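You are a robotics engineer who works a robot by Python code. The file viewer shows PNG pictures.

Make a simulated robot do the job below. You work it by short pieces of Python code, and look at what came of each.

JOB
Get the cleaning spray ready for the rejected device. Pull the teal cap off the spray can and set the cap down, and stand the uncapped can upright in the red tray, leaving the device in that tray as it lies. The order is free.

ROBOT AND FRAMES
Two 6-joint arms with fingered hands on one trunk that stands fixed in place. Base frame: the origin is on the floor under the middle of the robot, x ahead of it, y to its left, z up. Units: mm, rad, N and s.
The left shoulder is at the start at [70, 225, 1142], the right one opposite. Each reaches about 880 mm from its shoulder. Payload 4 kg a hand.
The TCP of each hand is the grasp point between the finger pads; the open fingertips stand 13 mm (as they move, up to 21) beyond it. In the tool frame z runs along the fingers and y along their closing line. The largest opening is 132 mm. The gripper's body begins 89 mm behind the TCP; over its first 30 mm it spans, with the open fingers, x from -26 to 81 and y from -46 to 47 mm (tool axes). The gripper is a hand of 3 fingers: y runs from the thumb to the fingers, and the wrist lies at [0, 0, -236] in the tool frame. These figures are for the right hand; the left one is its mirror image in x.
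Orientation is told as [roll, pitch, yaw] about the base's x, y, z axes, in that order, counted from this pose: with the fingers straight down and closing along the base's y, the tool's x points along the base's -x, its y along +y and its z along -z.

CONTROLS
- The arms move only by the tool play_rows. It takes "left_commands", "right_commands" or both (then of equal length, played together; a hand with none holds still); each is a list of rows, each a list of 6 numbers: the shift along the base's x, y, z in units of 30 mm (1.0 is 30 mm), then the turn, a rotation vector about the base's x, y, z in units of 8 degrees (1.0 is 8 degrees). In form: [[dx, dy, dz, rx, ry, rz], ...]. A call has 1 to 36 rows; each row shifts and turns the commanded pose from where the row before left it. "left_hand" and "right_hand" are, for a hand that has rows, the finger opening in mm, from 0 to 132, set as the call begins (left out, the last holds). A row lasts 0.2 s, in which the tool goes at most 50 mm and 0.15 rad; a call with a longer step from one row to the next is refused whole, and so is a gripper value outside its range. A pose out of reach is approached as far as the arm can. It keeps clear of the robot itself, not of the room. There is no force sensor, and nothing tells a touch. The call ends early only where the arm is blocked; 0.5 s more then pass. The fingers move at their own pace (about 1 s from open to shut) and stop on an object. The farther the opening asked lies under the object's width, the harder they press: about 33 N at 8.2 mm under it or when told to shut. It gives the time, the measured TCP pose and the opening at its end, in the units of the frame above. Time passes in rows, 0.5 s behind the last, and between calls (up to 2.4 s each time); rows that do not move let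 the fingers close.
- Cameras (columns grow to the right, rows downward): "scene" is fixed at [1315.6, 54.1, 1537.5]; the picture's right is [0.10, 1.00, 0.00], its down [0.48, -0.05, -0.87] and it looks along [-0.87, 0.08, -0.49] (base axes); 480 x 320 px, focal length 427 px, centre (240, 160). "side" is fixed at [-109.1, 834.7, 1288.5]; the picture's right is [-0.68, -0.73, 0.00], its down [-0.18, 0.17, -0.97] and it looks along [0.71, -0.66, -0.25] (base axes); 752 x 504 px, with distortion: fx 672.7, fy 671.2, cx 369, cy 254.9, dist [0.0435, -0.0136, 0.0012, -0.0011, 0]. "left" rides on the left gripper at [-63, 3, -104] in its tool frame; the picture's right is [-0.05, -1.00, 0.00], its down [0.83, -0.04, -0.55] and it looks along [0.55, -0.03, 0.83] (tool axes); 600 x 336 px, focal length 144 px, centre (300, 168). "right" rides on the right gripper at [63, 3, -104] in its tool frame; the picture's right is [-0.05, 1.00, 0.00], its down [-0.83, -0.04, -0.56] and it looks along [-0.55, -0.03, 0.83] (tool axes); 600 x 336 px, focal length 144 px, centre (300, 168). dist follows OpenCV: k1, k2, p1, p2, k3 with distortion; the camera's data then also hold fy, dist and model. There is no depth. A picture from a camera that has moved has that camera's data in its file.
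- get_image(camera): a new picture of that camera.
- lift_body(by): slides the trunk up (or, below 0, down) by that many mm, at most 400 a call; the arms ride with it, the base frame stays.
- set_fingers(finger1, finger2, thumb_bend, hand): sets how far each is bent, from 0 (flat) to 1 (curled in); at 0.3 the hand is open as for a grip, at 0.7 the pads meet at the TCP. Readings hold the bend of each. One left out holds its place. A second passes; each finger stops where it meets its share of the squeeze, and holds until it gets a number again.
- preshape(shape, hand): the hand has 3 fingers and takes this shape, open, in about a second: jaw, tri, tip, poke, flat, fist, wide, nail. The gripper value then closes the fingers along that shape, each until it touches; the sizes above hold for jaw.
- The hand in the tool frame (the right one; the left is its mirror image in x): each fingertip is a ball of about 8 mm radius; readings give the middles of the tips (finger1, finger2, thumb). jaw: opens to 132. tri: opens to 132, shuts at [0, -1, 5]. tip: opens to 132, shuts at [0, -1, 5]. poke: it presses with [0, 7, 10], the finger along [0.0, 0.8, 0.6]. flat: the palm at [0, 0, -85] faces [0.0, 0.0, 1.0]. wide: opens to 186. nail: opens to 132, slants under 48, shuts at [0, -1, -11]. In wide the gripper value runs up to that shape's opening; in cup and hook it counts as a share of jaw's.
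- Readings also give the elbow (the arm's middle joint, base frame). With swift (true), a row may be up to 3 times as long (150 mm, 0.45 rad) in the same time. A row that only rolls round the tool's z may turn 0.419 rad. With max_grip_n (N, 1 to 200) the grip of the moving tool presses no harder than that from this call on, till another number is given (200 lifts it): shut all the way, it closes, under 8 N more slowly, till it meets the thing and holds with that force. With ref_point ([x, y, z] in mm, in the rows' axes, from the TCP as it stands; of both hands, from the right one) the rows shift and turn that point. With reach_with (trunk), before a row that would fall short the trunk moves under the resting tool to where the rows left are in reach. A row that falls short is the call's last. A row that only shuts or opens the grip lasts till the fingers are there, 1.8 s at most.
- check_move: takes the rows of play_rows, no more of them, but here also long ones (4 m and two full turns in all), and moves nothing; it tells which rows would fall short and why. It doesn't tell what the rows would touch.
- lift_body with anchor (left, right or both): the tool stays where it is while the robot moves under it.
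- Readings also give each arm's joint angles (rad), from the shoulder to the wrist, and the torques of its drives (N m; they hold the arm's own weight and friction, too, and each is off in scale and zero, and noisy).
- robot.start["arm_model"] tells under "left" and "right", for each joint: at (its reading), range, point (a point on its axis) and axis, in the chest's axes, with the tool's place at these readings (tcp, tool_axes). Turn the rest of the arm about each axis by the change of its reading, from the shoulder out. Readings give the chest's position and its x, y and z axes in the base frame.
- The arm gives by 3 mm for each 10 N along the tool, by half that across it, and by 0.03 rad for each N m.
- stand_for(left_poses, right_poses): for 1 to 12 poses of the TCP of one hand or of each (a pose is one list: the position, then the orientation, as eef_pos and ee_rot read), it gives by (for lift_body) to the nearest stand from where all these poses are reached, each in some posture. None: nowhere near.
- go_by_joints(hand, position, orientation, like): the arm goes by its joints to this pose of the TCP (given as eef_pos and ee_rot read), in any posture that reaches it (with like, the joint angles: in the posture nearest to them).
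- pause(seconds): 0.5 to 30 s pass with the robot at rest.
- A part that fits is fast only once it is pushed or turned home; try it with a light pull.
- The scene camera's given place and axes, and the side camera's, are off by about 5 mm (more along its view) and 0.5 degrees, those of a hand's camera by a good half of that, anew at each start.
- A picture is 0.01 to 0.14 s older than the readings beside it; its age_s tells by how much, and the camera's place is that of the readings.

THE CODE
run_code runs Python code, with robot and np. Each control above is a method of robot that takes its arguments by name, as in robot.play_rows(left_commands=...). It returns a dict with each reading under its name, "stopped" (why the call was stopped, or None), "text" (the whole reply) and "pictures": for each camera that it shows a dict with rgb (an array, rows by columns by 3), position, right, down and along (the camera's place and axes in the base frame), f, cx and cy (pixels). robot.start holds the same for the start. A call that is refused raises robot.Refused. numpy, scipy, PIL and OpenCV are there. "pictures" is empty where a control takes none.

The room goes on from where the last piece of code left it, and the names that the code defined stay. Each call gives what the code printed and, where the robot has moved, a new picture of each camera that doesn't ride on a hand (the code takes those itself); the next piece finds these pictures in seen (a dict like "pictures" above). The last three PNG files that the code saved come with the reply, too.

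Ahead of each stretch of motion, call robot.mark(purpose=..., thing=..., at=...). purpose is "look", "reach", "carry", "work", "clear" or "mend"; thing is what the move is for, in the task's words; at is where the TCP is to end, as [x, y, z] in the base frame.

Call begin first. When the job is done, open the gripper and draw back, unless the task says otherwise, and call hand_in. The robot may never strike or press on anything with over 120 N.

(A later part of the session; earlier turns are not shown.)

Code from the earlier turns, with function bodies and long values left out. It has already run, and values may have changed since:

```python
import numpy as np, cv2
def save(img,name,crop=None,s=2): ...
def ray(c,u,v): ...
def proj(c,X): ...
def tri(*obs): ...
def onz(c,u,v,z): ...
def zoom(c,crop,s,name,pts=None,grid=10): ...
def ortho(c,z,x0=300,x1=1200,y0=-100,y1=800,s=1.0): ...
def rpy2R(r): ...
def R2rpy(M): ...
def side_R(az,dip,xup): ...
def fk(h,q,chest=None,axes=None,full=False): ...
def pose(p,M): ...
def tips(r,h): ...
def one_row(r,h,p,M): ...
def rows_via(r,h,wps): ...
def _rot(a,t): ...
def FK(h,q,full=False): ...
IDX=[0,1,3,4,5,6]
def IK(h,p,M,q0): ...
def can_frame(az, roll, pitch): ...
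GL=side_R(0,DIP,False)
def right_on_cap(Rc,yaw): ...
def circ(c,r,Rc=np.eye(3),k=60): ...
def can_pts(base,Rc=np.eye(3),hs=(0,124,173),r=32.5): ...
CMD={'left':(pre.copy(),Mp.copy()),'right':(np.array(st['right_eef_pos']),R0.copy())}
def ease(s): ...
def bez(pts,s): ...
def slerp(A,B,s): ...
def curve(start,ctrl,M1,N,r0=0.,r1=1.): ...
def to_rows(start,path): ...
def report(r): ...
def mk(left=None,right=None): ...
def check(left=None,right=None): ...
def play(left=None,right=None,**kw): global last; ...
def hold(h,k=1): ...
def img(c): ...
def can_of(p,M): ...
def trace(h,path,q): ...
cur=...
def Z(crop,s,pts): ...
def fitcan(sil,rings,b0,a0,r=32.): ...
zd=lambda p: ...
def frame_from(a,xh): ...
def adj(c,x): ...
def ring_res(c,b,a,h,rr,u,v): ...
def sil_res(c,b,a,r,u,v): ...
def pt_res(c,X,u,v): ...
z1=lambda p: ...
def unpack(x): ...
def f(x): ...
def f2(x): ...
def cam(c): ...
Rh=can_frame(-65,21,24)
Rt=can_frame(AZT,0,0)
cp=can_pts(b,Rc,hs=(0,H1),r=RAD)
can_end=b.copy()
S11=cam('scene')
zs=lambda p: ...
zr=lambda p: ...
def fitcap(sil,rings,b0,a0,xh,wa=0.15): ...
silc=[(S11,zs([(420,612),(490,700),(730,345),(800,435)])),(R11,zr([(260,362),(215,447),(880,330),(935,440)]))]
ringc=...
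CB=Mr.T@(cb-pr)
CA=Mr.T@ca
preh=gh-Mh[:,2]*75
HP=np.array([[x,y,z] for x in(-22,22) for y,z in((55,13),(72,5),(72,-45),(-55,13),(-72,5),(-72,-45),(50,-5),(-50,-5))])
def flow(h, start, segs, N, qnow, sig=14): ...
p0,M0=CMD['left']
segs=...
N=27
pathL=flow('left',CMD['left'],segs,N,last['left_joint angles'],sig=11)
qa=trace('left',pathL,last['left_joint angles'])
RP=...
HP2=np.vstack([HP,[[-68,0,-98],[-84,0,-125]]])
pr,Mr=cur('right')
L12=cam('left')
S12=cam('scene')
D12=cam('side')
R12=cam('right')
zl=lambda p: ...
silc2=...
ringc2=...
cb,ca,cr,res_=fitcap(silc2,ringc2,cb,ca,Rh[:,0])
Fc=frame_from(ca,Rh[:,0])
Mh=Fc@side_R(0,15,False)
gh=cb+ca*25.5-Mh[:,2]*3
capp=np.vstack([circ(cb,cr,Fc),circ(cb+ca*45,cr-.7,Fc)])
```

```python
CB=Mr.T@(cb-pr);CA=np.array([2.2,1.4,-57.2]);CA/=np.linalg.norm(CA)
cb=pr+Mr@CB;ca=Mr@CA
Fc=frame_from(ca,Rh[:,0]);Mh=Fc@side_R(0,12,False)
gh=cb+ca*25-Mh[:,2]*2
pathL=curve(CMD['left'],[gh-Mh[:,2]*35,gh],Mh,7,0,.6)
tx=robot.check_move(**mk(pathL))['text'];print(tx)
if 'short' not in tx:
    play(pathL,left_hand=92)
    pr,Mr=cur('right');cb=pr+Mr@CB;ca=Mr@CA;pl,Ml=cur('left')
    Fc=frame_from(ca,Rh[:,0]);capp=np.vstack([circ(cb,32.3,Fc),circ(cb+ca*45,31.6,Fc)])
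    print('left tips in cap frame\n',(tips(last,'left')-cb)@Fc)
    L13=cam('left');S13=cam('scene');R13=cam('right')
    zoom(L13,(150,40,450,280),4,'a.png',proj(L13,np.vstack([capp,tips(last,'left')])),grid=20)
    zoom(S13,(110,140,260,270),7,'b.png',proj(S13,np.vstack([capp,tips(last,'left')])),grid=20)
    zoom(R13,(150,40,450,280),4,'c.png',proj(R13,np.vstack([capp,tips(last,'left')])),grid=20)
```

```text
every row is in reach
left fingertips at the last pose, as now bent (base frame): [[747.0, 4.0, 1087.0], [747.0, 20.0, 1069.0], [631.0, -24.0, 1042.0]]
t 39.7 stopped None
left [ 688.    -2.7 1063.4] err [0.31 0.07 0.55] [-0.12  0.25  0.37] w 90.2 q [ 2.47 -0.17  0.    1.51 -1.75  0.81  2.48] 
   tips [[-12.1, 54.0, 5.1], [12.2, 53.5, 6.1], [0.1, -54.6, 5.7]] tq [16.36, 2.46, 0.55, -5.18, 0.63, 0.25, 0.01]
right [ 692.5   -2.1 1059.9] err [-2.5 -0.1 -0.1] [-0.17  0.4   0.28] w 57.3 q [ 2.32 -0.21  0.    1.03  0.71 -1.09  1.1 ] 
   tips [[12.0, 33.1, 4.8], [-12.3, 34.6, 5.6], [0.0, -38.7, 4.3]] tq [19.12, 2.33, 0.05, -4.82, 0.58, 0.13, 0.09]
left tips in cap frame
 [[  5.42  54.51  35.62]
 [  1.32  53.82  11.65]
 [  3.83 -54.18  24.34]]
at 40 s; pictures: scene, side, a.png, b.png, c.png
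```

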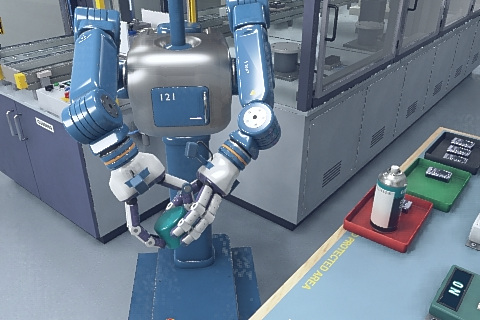

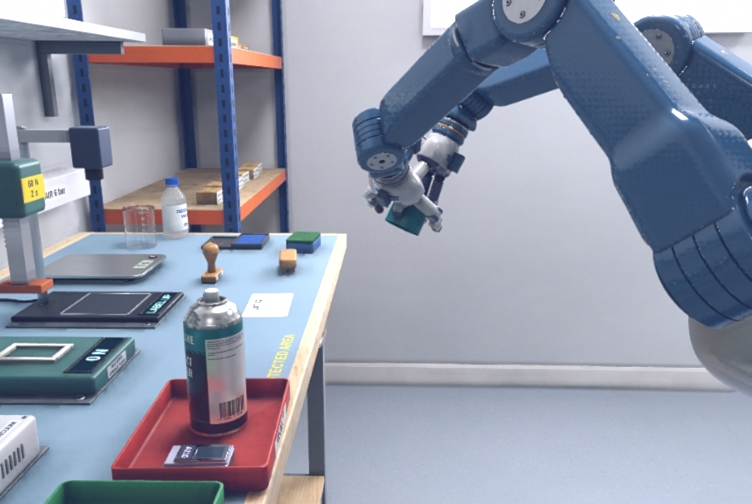

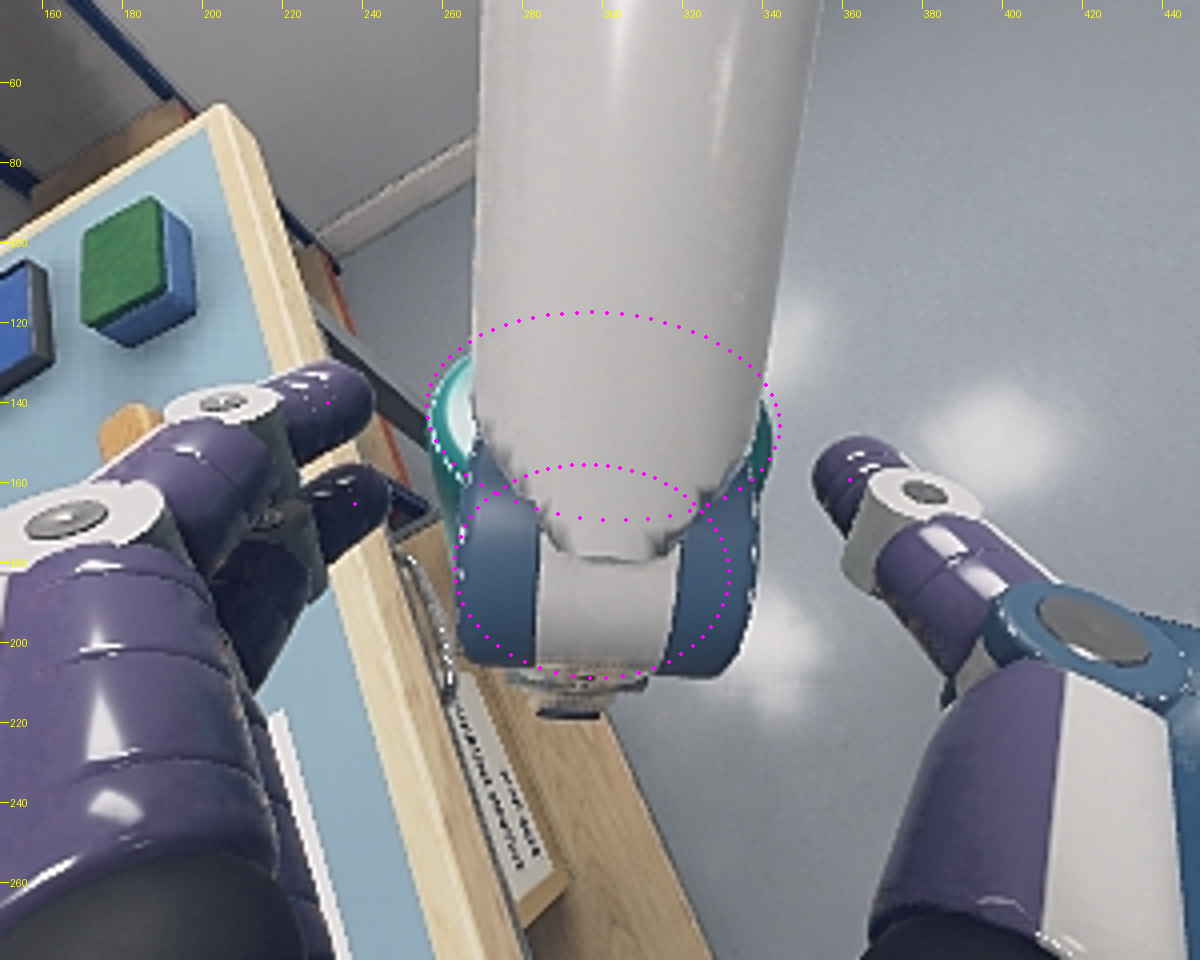

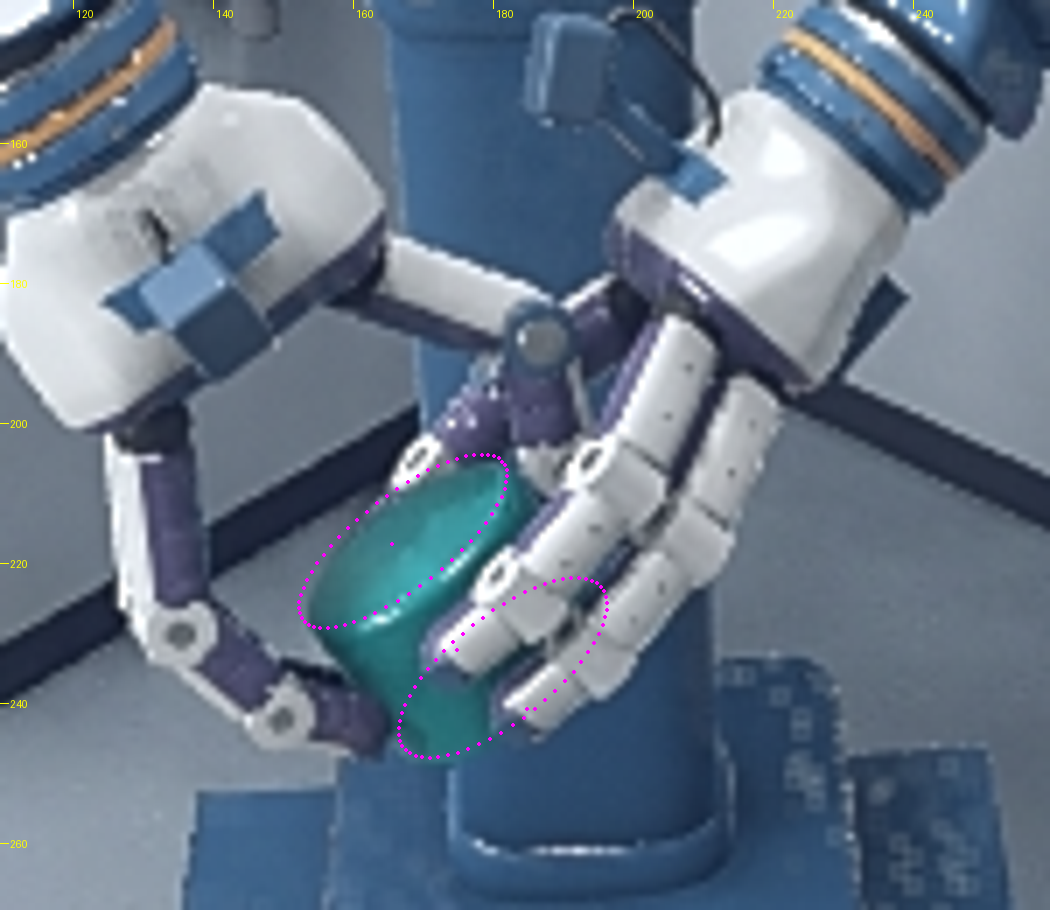

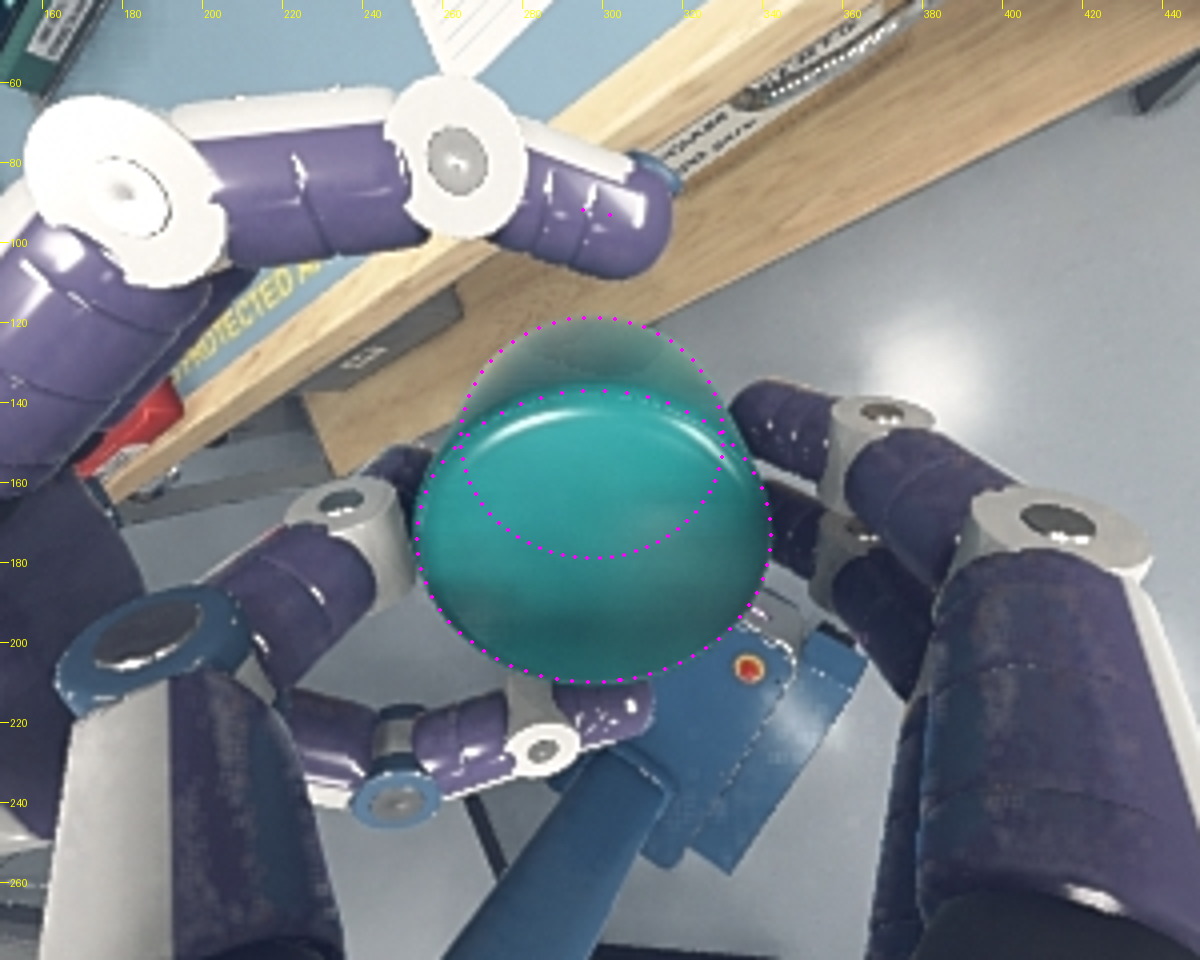

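```python
p,M=CMD['left'];q=p-Fc[:,0]*1.5+Fc[:,2]*.7
play([(q,M)]*7,left_hand=0,max_grip_n=10)
pr,Mr=cur('right');cb=pr+Mr@CB;ca=Mr@CA;pl,Ml=cur('left')
Fc=frame_from(ca,Rh[:,0]);capp=np.vstack([circ(cb,32.3,Fc),circ(cb+ca*45,31.6,Fc)])
print('left tips in cap frame\n',(tips(last,'left')-cb)@Fc)
S14=cam('scene');R14=cam('right')
zoom(S14,(110,140,260,270),7,'b.png',proj(S14,np.vstack([capp,tips(last,'left')])),grid=20)
zoom(R14,(150,40,450,280),4,'c.png',proj(R14,np.vstack([capp,tips(last,'left')])),grid=20)
```

```text
t 41.6 stopped None
left [ 686.2   -1.5 1064.5] err [-0.83  0.4   0.4 ] [-0.12  0.25  0.37] w 63.1 q [ 2.48 -0.17  0.    1.51 -1.75  0.82  2.48] 
   tips [[-11.3, 40.3, 4.6], [12.0, 40.9, 5.1], [-0.2, -40.0, 4.7]] tq [17.09, 3.0, 0.58, -5.09, 0.69, 0.19, 0.01]
right [ 692.6   -2.  1060. ] err [-2.4  0.   0. ] [-0.17  0.4   0.28] w 57.3 q [ 2.32 -0.21  0.    1.03  0.71 -1.09  1.1 ] 
   tips [[12.0, 33.1, 4.8], [-12.3, 34.6, 5.6], [0.0, -38.7, 4.3]] tq [19.03, 2.33, 0.14, -4.21, 0.59, 0.01, 0.06]
left tips in cap frame
 [[  2.74  39.67  35.56]
 [ -1.64  40.09  12.66]
 [  0.8  -40.72  25.25]]
at 42 s; pictures: scene, side, b.png, c.png
```

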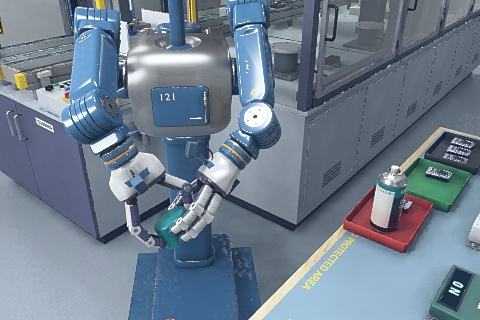

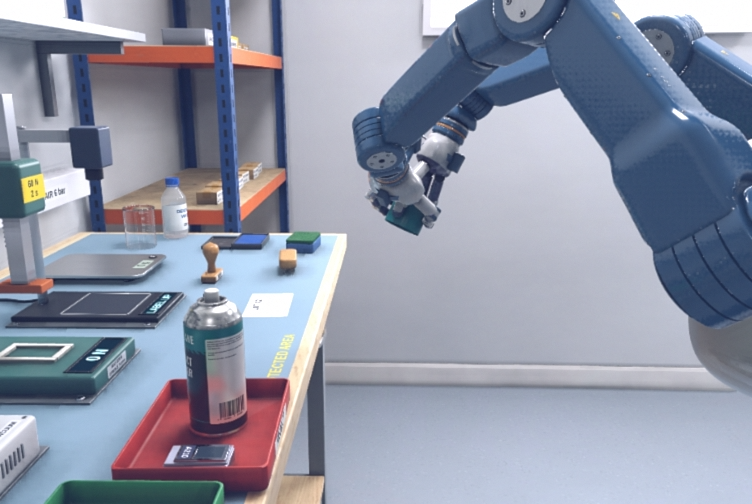

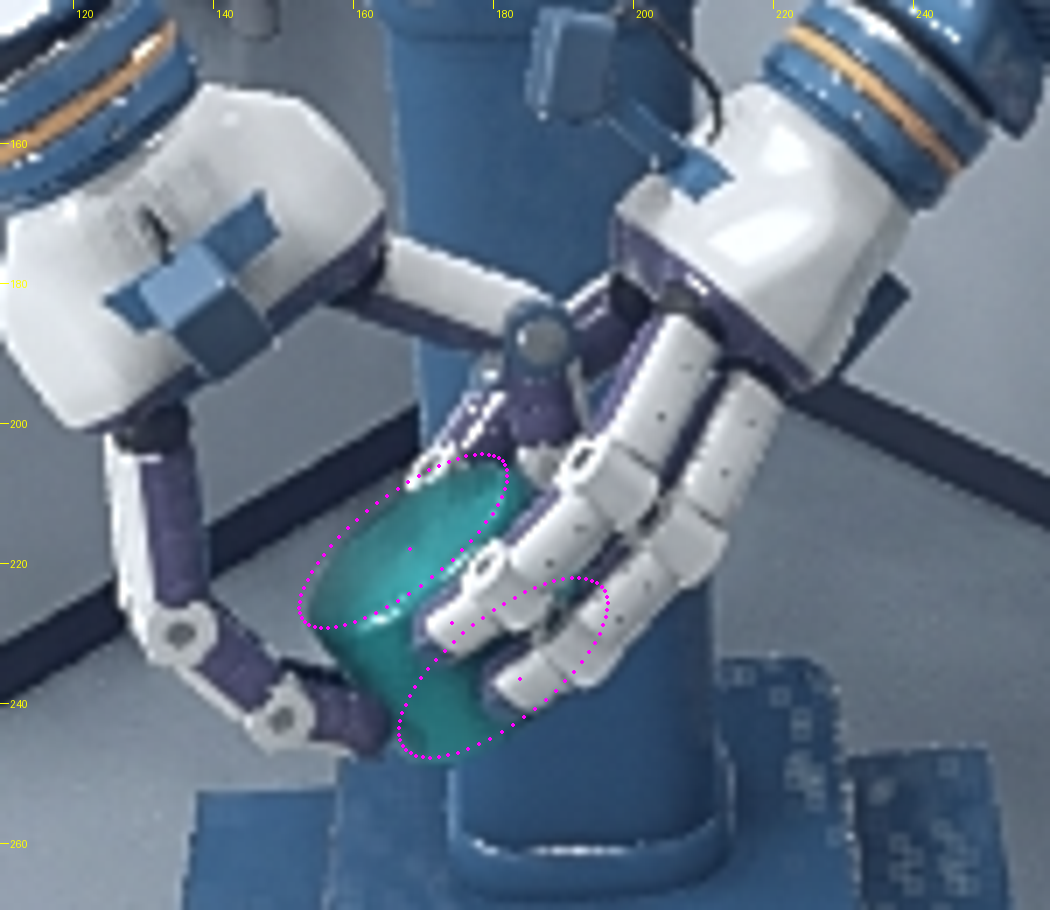

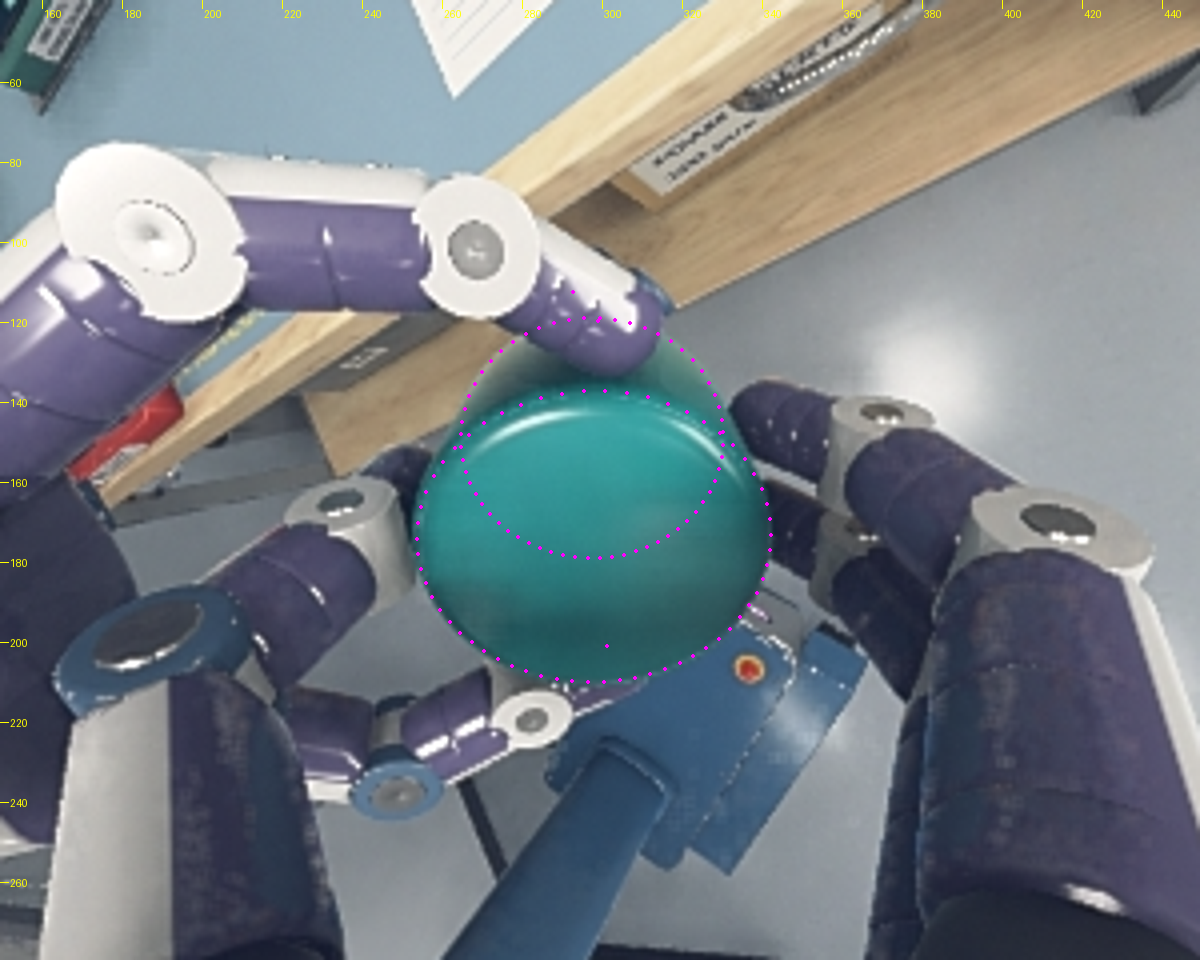

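```python
last=robot.pause(seconds=0.8);report(last)
pr,Mr=cur('right');cb=pr+Mr@CB;ca=Mr@CA;pl,Ml=cur('left')
print('left tips in cap frame\n',(tips(last,'left')-cb)@Fc)
R15=cam('right')
zoom(R15,(150,40,450,280),4,'c.png',proj(R15,np.vstack([capp,tips(last,'left')])),grid=20)
```

```text
t 42.4 stopped None
left [ 686.4   -1.6 1064.6] err [-0.63  0.3   0.5 ] [-0.06  0.33  0.17] w 60.0 q [ 2.48 -0.17  0.    1.51 -1.75  0.82  2.48] 
   tips [[-11.7, 37.9, 4.9], [11.3, 38.8, 6.0], [0.0, -38.9, 3.7]] tq [16.85, 2.93, 0.58, -5.19, 0.63, 0.31, -0.01]
right [ 692.4   -2.  1060. ] err [-2.6  0.   0. ] [-0.17  0.4   0.28] w 57.3 q [ 2.33 -0.21  0.    1.03  0.71 -1.09  1.1 ] 
   tips [[12.0, 33.1, 4.8], [-12.3, 34.6, 5.6], [0.4, -41.1, 4.6]] tq [18.95, 1.9, 0.02, -4.52, 0.49, 0.16, 0.02]
left tips in cap frame
 [[  3.47  37.6   36.02]
 [ -0.27  38.36  13.3 ]
 [ -0.17 -39.27  25.31]]
at 42 s; pictures: scene, side, c.png
```

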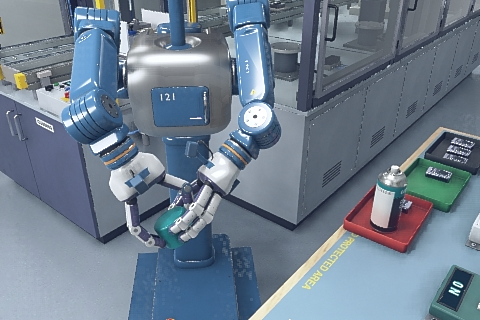

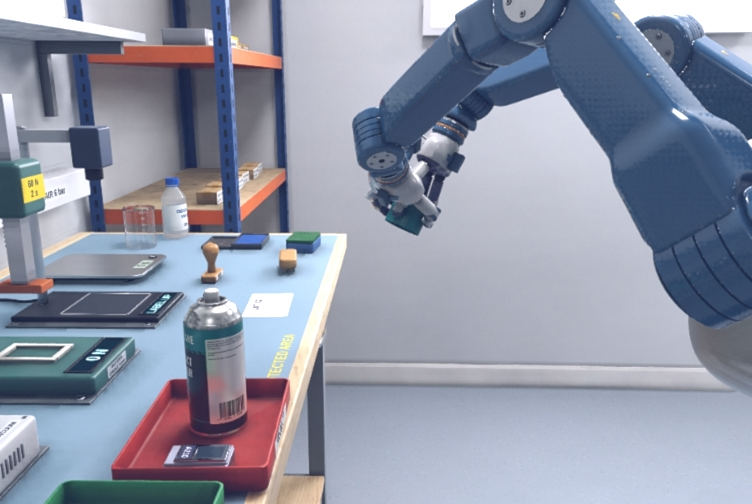

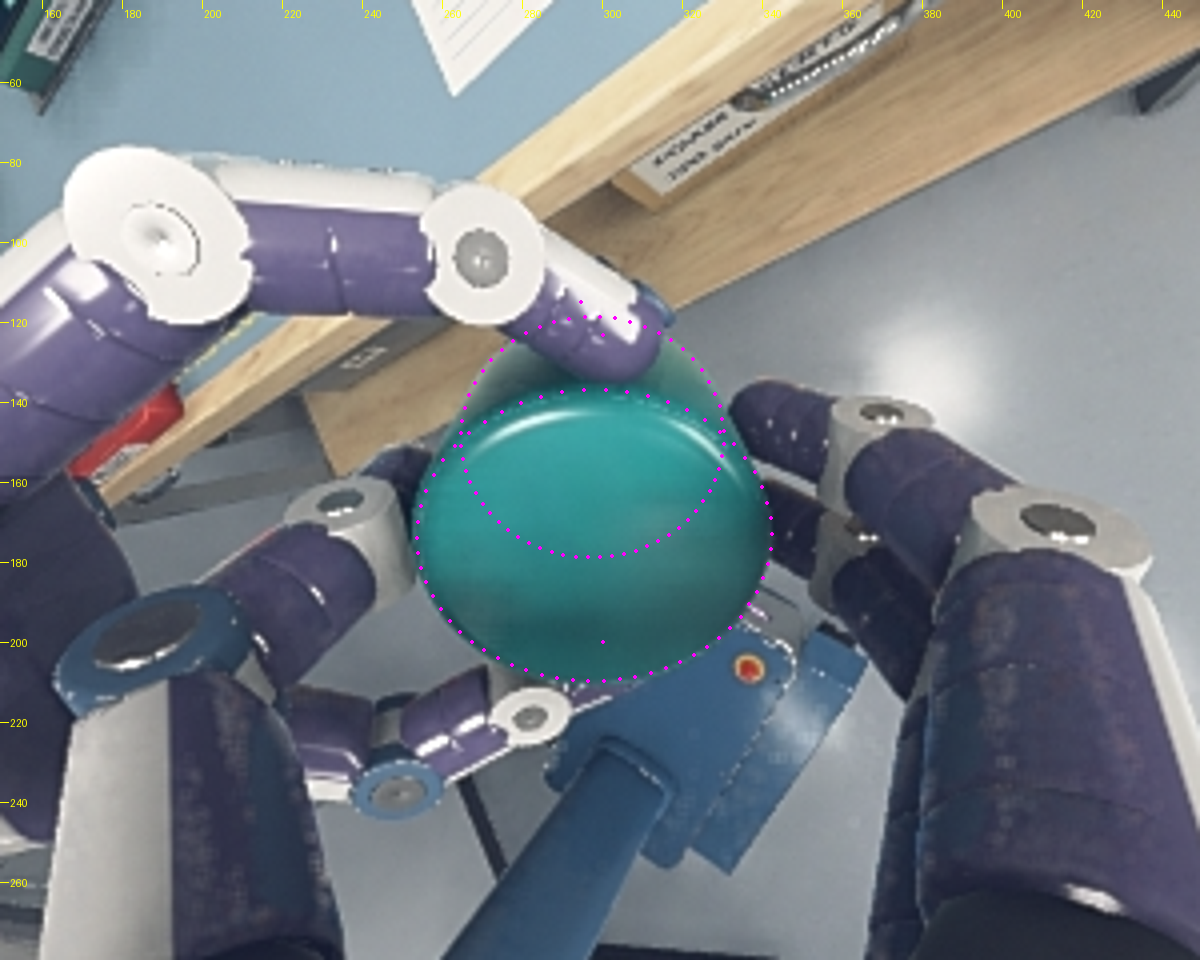

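```python
LB=Ml.T@(cb-pl);LF=Ml.T@Fc   # cap in the left tool frame
print(LB,LF)
robot.mark(purpose='clear',thing='teal cap, now in the left hand',at=[600,-190,1220])
play(None,hold('right',1),right_hand=78)
pl,Ml=cur('left');cb=pl+Ml@LB;Fc=Ml@LF;capp=np.vstack([circ(cb,32.3,Fc),circ(cb+Fc[:,2]*45,31.6,Fc)])
print('right tips in cap frame\n',(tips(last,'right')-cb)@Fc)
S16=cam('scene');R16=cam('right')
zoom(S16,(110,140,260,270),7,'b.png',proj(S16,capp),grid=20)
zoom(R16,(150,40,450,280),4,'c.png',proj(R16,capp),grid=20)
```

```text
[24.48  0.53  9.11] [[-0.21 -0.01 -0.98]
 [ 0.    1.   -0.01]
 [ 0.98 -0.   -0.21]]
t 43.3 stopped None
left [ 686.3   -1.5 1064.7] err [-0.73  0.4   0.6 ] [-0.06  0.33  0.17] w 60.0 q [ 2.48 -0.17  0.    1.51 -1.75  0.82  2.48] 
   tips [[-11.7, 37.9, 4.9], [11.3, 38.8, 6.0], [0.0, -38.9, 3.7]] tq [16.98, 3.0, 0.63, -5.18, 0.64, 0.24, -0.01]
right [ 692.4   -2.1 1059.9] err [-2.6 -0.1 -0.1] [-0.17  0.4   0.28] w 77.7 q [ 2.32 -0.21  0.    1.03  0.71 -1.09  1.1 ] 
   tips [[12.3, 46.1, 5.0], [-12.2, 44.9, 4.7], [-0.6, -49.5, 5.2]] tq [18.77, 2.31, 0.12, -4.57, 0.55, 0.09, 0.0]
right tips in cap frame
 [[ 47.32  16.21  17.96]
 [ 46.16  -8.29  17.29]
 [-48.22   3.21  14.93]]
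at 43 s; pictures: scene, side, b.png, c.png
```

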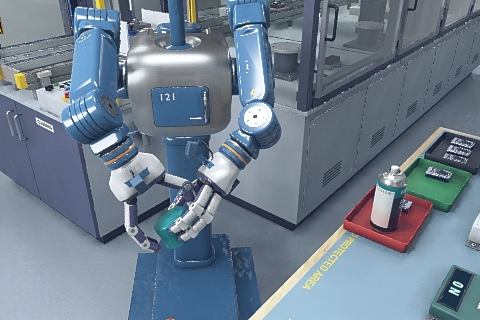

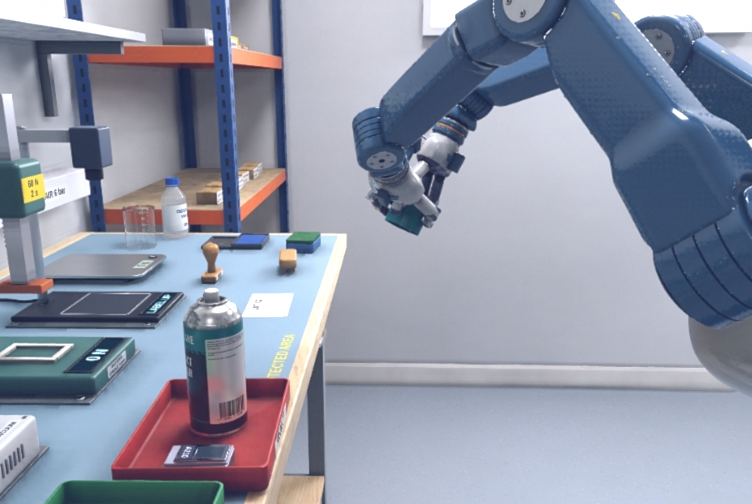

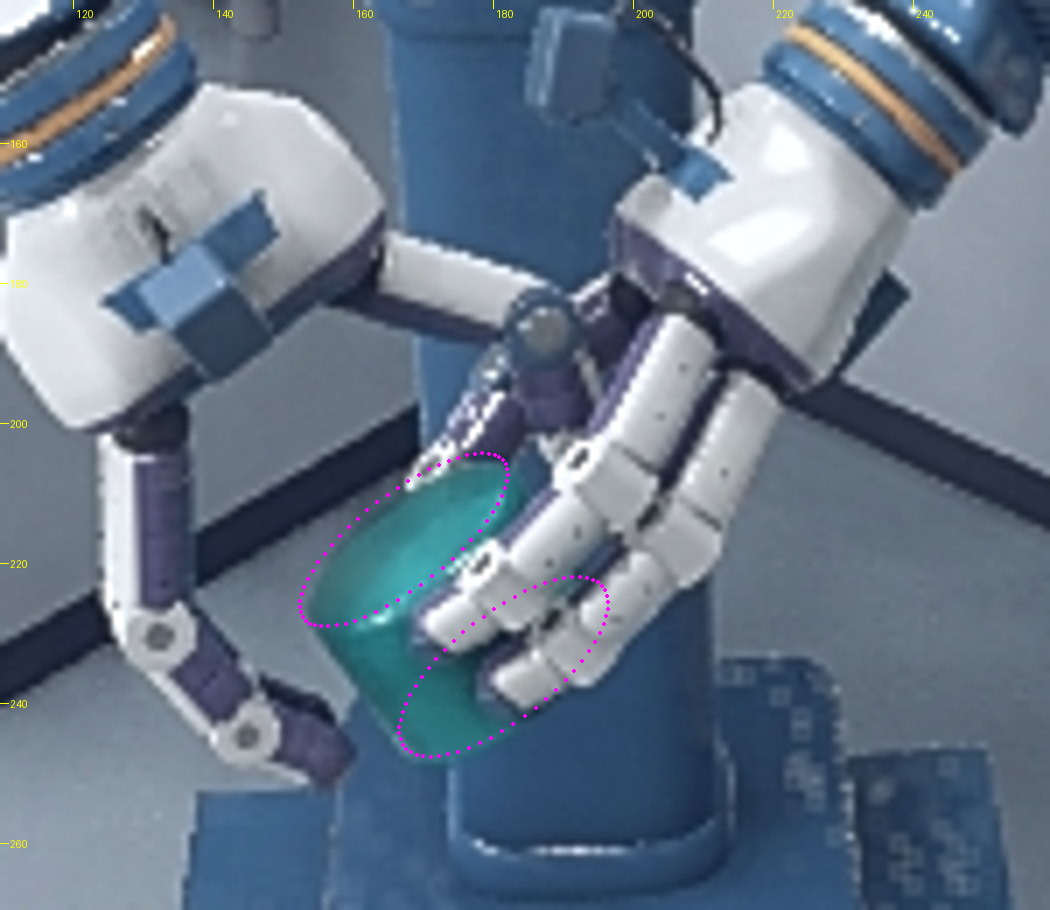

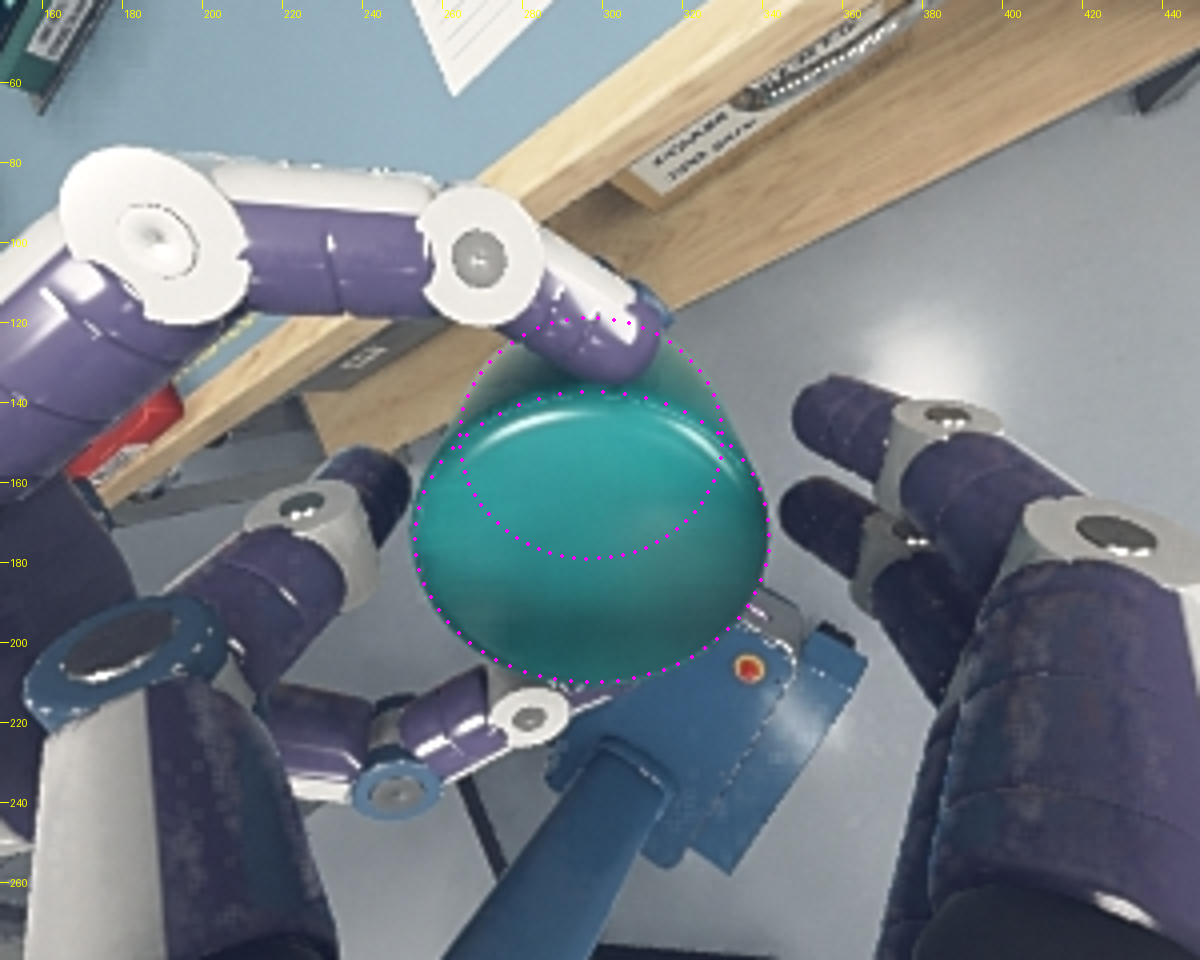

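```python
pR,MRc=CMD['right'];az_=Fc[:,2]
park=pR+az_*130+Fc[:,0]*70+[-50,-20,0]
NR=13
pathR=curve(CMD['right'],[pR+az_*75,pR+az_*115+Fc[:,0]*5,park],MRc,NR)
AZC=29
Mc=can_frame(AZC,0,0)@LF.T
cspot=np.array([692,322,899.]);pc=cspot-Mc@LB;hov=pc+[0,0,16]
p0=CMD['left'][0]
pathL=hold('left',6)+curve(CMD['left'],[p0+[5,110,-10],hov+[15,-70,70],hov+[0,0,40],hov],Mc,21,0.03,.92)
pathR=pathR+[pathR[-1]]*(len(pathL)-NR)
qa=trace('left',pathL,last['left_joint angles']);qb=trace('right',pathR,last['right_joint angles'])
pr,Mr=cur('right');dR=pr-pR
for (p,M),(p2,M2),q,q_ in zip(pathL,pathR,qa,qb):
    c_=p+M@LB;F_=M@LF
    th_=((p2+dR+np.array([[0,-49.5,5],[0,-62,-52],[0,46,5]])@M2.T)-c_)@F_
    print(c_,q[IDX],'low',circ(c_,32,F_)[:,2].min().round(),'R q2',q_[1].round(2),'thumb',th_[0],'knuckle',th_[1])
check(pathL,pathR)
print(IK('left',pc,Mc,qa[-1]),IK('left',pc-can_frame(AZC,0,0)[:,0]*70+[0,0,60],Mc,qa[-1]))
```

```text
[ 691.87    8.14 1040.47] [ 2.47 -0.17  1.51 -1.75  0.82  2.47] low 1024.0 R q2 -0.2 thumb [-49.08   3.52  22.63] knuckle [-62.91   1.18  79.27]
[ 691.87    8.14 1040.47] [ 2.47 -0.17  1.51 -1.75  0.82  2.47] low 1024.0 R q2 -0.19 thumb [-48.93   3.56  34.21] knuckle [-62.77   1.22  90.85]
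[ 691.87    8.14 1040.47] [ 2.47 -0.17  1.51 -1.75  0.82  2.47] low 1024.0 R q2 -0.17 thumb [-48.46   3.47  48.8 ] knuckle [-62.3    1.13 105.45]
[ 691.87    8.14 1040.47] [ 2.47 -0.17  1.51 -1.75  0.82  2.47] low 1024.0 R q2 -0.16 thumb [-47.34   3.01  64.99] knuckle [-61.18   0.67 121.63]
[ 691.87    8.14 1040.47] [ 2.47 -0.17  1.51 -1.75  0.82  2.47] low 1024.0 R q2 -0.13 thumb [-45.13   1.8   81.53] knuckle [-58.96  -0.54 138.18]
[ 691.87    8.14 1040.47] [ 2.47 -0.17  1.51 -1.75  0.82  2.47] low 1024.0 R q2 -0.11 thumb [-41.34  -0.62  97.5 ] knuckle [-55.18  -2.96 154.14]
[ 692.22   15.6  1039.74] [ 2.47 -0.15  1.51 -1.76  0.82  2.46] low 1023.0 R q2 -0.09 thumb [-29.97  -6.83 116.65] knuckle [-43.8   -9.17 173.29]
[ 692.68   27.29 1038.35] [ 2.48 -0.13  1.54 -1.75  0.8   2.43] low 1022.0 R q2 -0.06 thumb [-13.65 -16.81 136.74] knuckle [-27.49 -19.31 193.37]
[ 693.18   42.86 1036.1 ] [ 2.5  -0.1   1.6  -1.67  0.76  2.36] low 1020.0 R q2 -0.03 thumb [  5.7  -33.24 156.95] knuckle [ -8.15 -36.19 213.56]
[ 693.84   62.02 1032.86] [ 2.52 -0.06  1.67 -1.57  0.71  2.27] low 1017.0 R q2 0.0 thumb [ 25.65 -56.83 176.57] knuckle [ 11.74 -60.32 233.14]
[ 694.63   84.26 1028.54] [ 2.53 -0.02  1.74 -1.43  0.66  2.15] low 1014.0 R q2 0.04 thumb [ 43.04 -87.32 194.78] knuckle [ 29.01 -91.42 251.27]
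[ 695.47  108.93 1023.11] [ 2.54  0.03  1.81 -1.26  0.63  1.99] low 1009.0 R q2 0.06 thumb [  54.64 -122.9   210.74] knuckle [  40.41 -127.66  267.13]
[ 696.25  135.24 1016.62] [ 2.54  0.08  1.88 -1.06  0.61  1.82] low 1004.0 R q2 0.08 thumb [  57.95 -160.35  223.82] knuckle [  43.44 -165.78  280.08]
[ 696.88  162.28 1009.2 ] [ 2.53  0.13  1.93 -0.85  0.63  1.63] low 997.0 R q2 0.08 thumb [  51.57 -194.26  233.46] knuckle [  36.67 -200.37  289.54]
[ 697.27  189.1  1001.03] [ 2.52  0.17  1.98 -0.64  0.67  1.47] low 990.0 R q2 0.08 thumb [  38.18 -229.56  241.08] knuckle [  22.81 -236.32  296.97]
[697.34 214.78 992.34] [ 2.49  0.2   2.01 -0.46  0.74  1.36] low 983.0 R q2 0.08 thumb [  17.44 -264.02  246.23] knuckle [   1.5  -271.37  301.89]
[697.08 238.47 983.34] [ 2.46  0.21  2.03 -0.3   0.82  1.3 ] low 975.0 R q2 0.08 thumb [ -10.23 -295.32  248.75] knuckle [ -26.8  -303.17  304.15]
[696.53 259.51 974.25] [ 2.42  0.2   2.05 -0.16  0.91  1.28] low 967.0 R q2 0.08 thumb [ -43.63 -321.39  248.82] knuckle [ -60.89 -329.65  303.95]
[695.76 277.42 965.25] [ 2.38  0.17  2.04 -0.03  0.99  1.29] low 960.0 R q2 0.08 thumb [ -80.96 -340.75  246.9 ] knuckle [ -98.93 -349.33  301.75]
[694.88 291.96 956.52] [2.34 0.12 2.03 0.11 1.05 1.33] low 952.0 R q2 0.08 thumb [-120.05 -352.71  243.62] knuckle [-138.74 -361.49  298.2 ]
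[694.02 303.13 948.2 ] [2.3  0.07 2.01 0.25 1.09 1.37] low 945.0 R q2 0.08 thumb [-158.7  -357.42  239.69] knuckle [-178.09 -366.3   294.01]
[693.29 311.15 940.42] [2.26 0.01 1.98 0.38 1.11 1.41] low 939.0 R q2 0.08 thumb [-194.91 -355.8   235.75] knuckle [-214.95 -364.7   289.83]
[692.77 316.42 933.32] [ 2.23 -0.04  1.95  0.51  1.11  1.44] low 932.0 R q2 0.08 thumb [-227.12 -349.38  232.28] knuckle [-247.74 -358.23  286.15]
[692.46 319.49 927.04] [ 2.2  -0.08  1.91  0.62  1.11  1.46] low 927.0 R q2 0.08 thumb [-252.57 -340.94  230.14] knuckle [-273.66 -349.72  283.84]
[692.15 321.23 921.76] [ 2.18 -0.07  1.91  0.61  1.12  1.46] low 922.0 R q2 0.08 thumb [-253.14 -342.61  235.42] knuckle [-274.23 -351.38  289.12]
[692.02 321.88 917.68] [ 2.17 -0.07  1.9   0.6   1.13  1.46] low 918.0 R q2 0.08 thumb [-253.34 -343.24  239.51] knuckle [-274.43 -352.02  293.21]
[692. 322. 915.] [ 2.17 -0.07  1.9   0.6   1.13  1.47] low 915.0 R q2 0.08 thumb [-253.38 -343.36  242.19] knuckle [-274.47 -352.13  295.89]
every row is in reach
left fingertips at the last pose, as now bent (base frame): [[677.0, 357.0, 951.0], [672.0, 355.0, 928.0], [711.0, 288.0, 940.0]]
right fingertips at the last pose, as now bent (base frame): [[685.0, -177.0, 1122.0], [663.0, -183.0, 1114.0], [637.0, -101.0, 1157.0]]
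(array([ 2.12, -0.07,  0.  ,  1.87,  0.6 ,  1.15,  1.48]), 8.018745755823207e-07) (array([ 2.37, -0.31,  0.  ,  2.17,  0.72,  1.1 ,  1.63]), 8.749936271712141e-06)
at 43 s; pictures: scene, side
```

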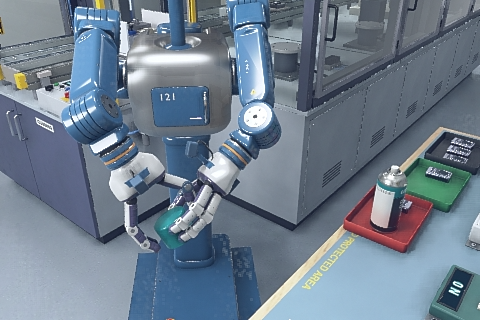

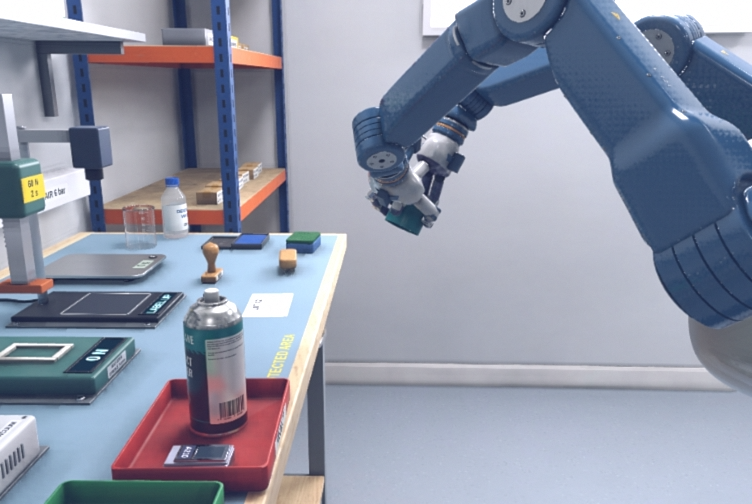

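```python
pathR=curve(CMD['right'],[pR+az_*75,pR+az_*115+Fc[:,0]*5,park],MRc,10)
robot.mark(purpose='clear',thing='teal cap, now in the left hand',at=park.round(1).tolist())
play(None,pathR)
AZC=25
Mc=can_frame(AZC,0,0)@LF.T
cspot=np.array([692,322,899.]);pc=cspot-Mc@LB;hov=pc+[0,0,16]
pathL=curve(CMD['left'],[p0+[5,110,-10],hov+[15,-70,70],hov+[0,0,40],hov],Mc,20,0.03,.92)
tx=robot.check_move(**mk(pathL))['text'];print(tx)
if last['stopped'] is None and 55<last['left_width']<63 and 'short' not in tx:
    robot.mark(purpose='carry',thing='teal cap, down on the bench mat',at=pc.round(1).tolist())
    play(pathL)
pl,Ml=cur('left');cb=pl+Ml@LB;Fc=Ml@LF;capp=np.vstack([circ(cb,32.3,Fc),circ(cb+Fc[:,2]*45,31.6,Fc)]);print(cb,Fc[:,2])
S17=cam('scene');D17=cam('side');L17=cam('left')
zoom(S17,(290,210,410,310),9,'a.png',proj(S17,capp))
zoom(D17,(200,280,360,390),7,'b.png',proj(D17,capp))
zoom(L17,(150,40,450,280),4,'c.png',proj(L17,capp),grid=20)
```

```text
t 46.3 stopped None
left [ 686.3   -1.6 1064.7] err [-0.73  0.3   0.6 ] [-0.06  0.33  0.17] w 60.0 q [ 2.48 -0.17  0.    1.51 -1.75  0.82  2.48] 
   tips [[-11.7, 37.9, 4.9], [11.3, 38.8, 6.0], [0.0, -38.9, 3.7]] tq [16.77, 2.28, 0.62, -4.99, 0.62, 0.24, 0.0]
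right [ 658.  -144.9 1142.3] err [ 0.26 -0.39  0.88] [-0.02  0.44 -0.13] w 78.3 q [ 2.54  0.08  0.    1.18  0.5  -1.23  1.03] 
   tips [[11.8, 46.6, 5.3], [-12.1, 46.9, 5.1], [0.4, -48.0, 5.3]] tq [17.02, -0.37, 0.06, -4.85, 0.6, 0.02, 0.06]
every row is in reach
left fingertips at the last pose, as now bent (base frame): [[679.0, 358.0, 951.0], [674.0, 357.0, 928.0], [709.0, 287.0, 940.0]]
t 50.8 stopped None
left [689.  320.6 941.4] err [0.27 0.53 0.55] [-0.16 -0.03 -0.01] w 60.2 q [ 2.17 -0.01  0.    1.93  0.47  1.15  1.48] 
   tips [[-11.7, 37.9, 4.9], [11.3, 38.8, 6.0], [0.0, -38.9, 3.7]] tq [16.26, 0.15, 0.51, -2.72, -0.08, 1.11, -0.06]
right [ 658.  -144.9 1142.3] err [ 0.26 -0.39  0.88] [-0.02  0.44 -0.13] w 78.3 q [ 2.54  0.08  0.    1.18  0.5  -1.23  1.03] 
   tips [[11.8, 46.6, 5.3], [-12.1, 46.9, 5.1], [0.4, -48.0, 5.3]] tq [17.09, -0.61, 0.28, -4.84, 0.61, 0.04, 0.0]
[692.29 322.45 915.55] [-0.  0.  1.]
at 51 s; pictures: scene, side, a.png, b.png, c.png
```

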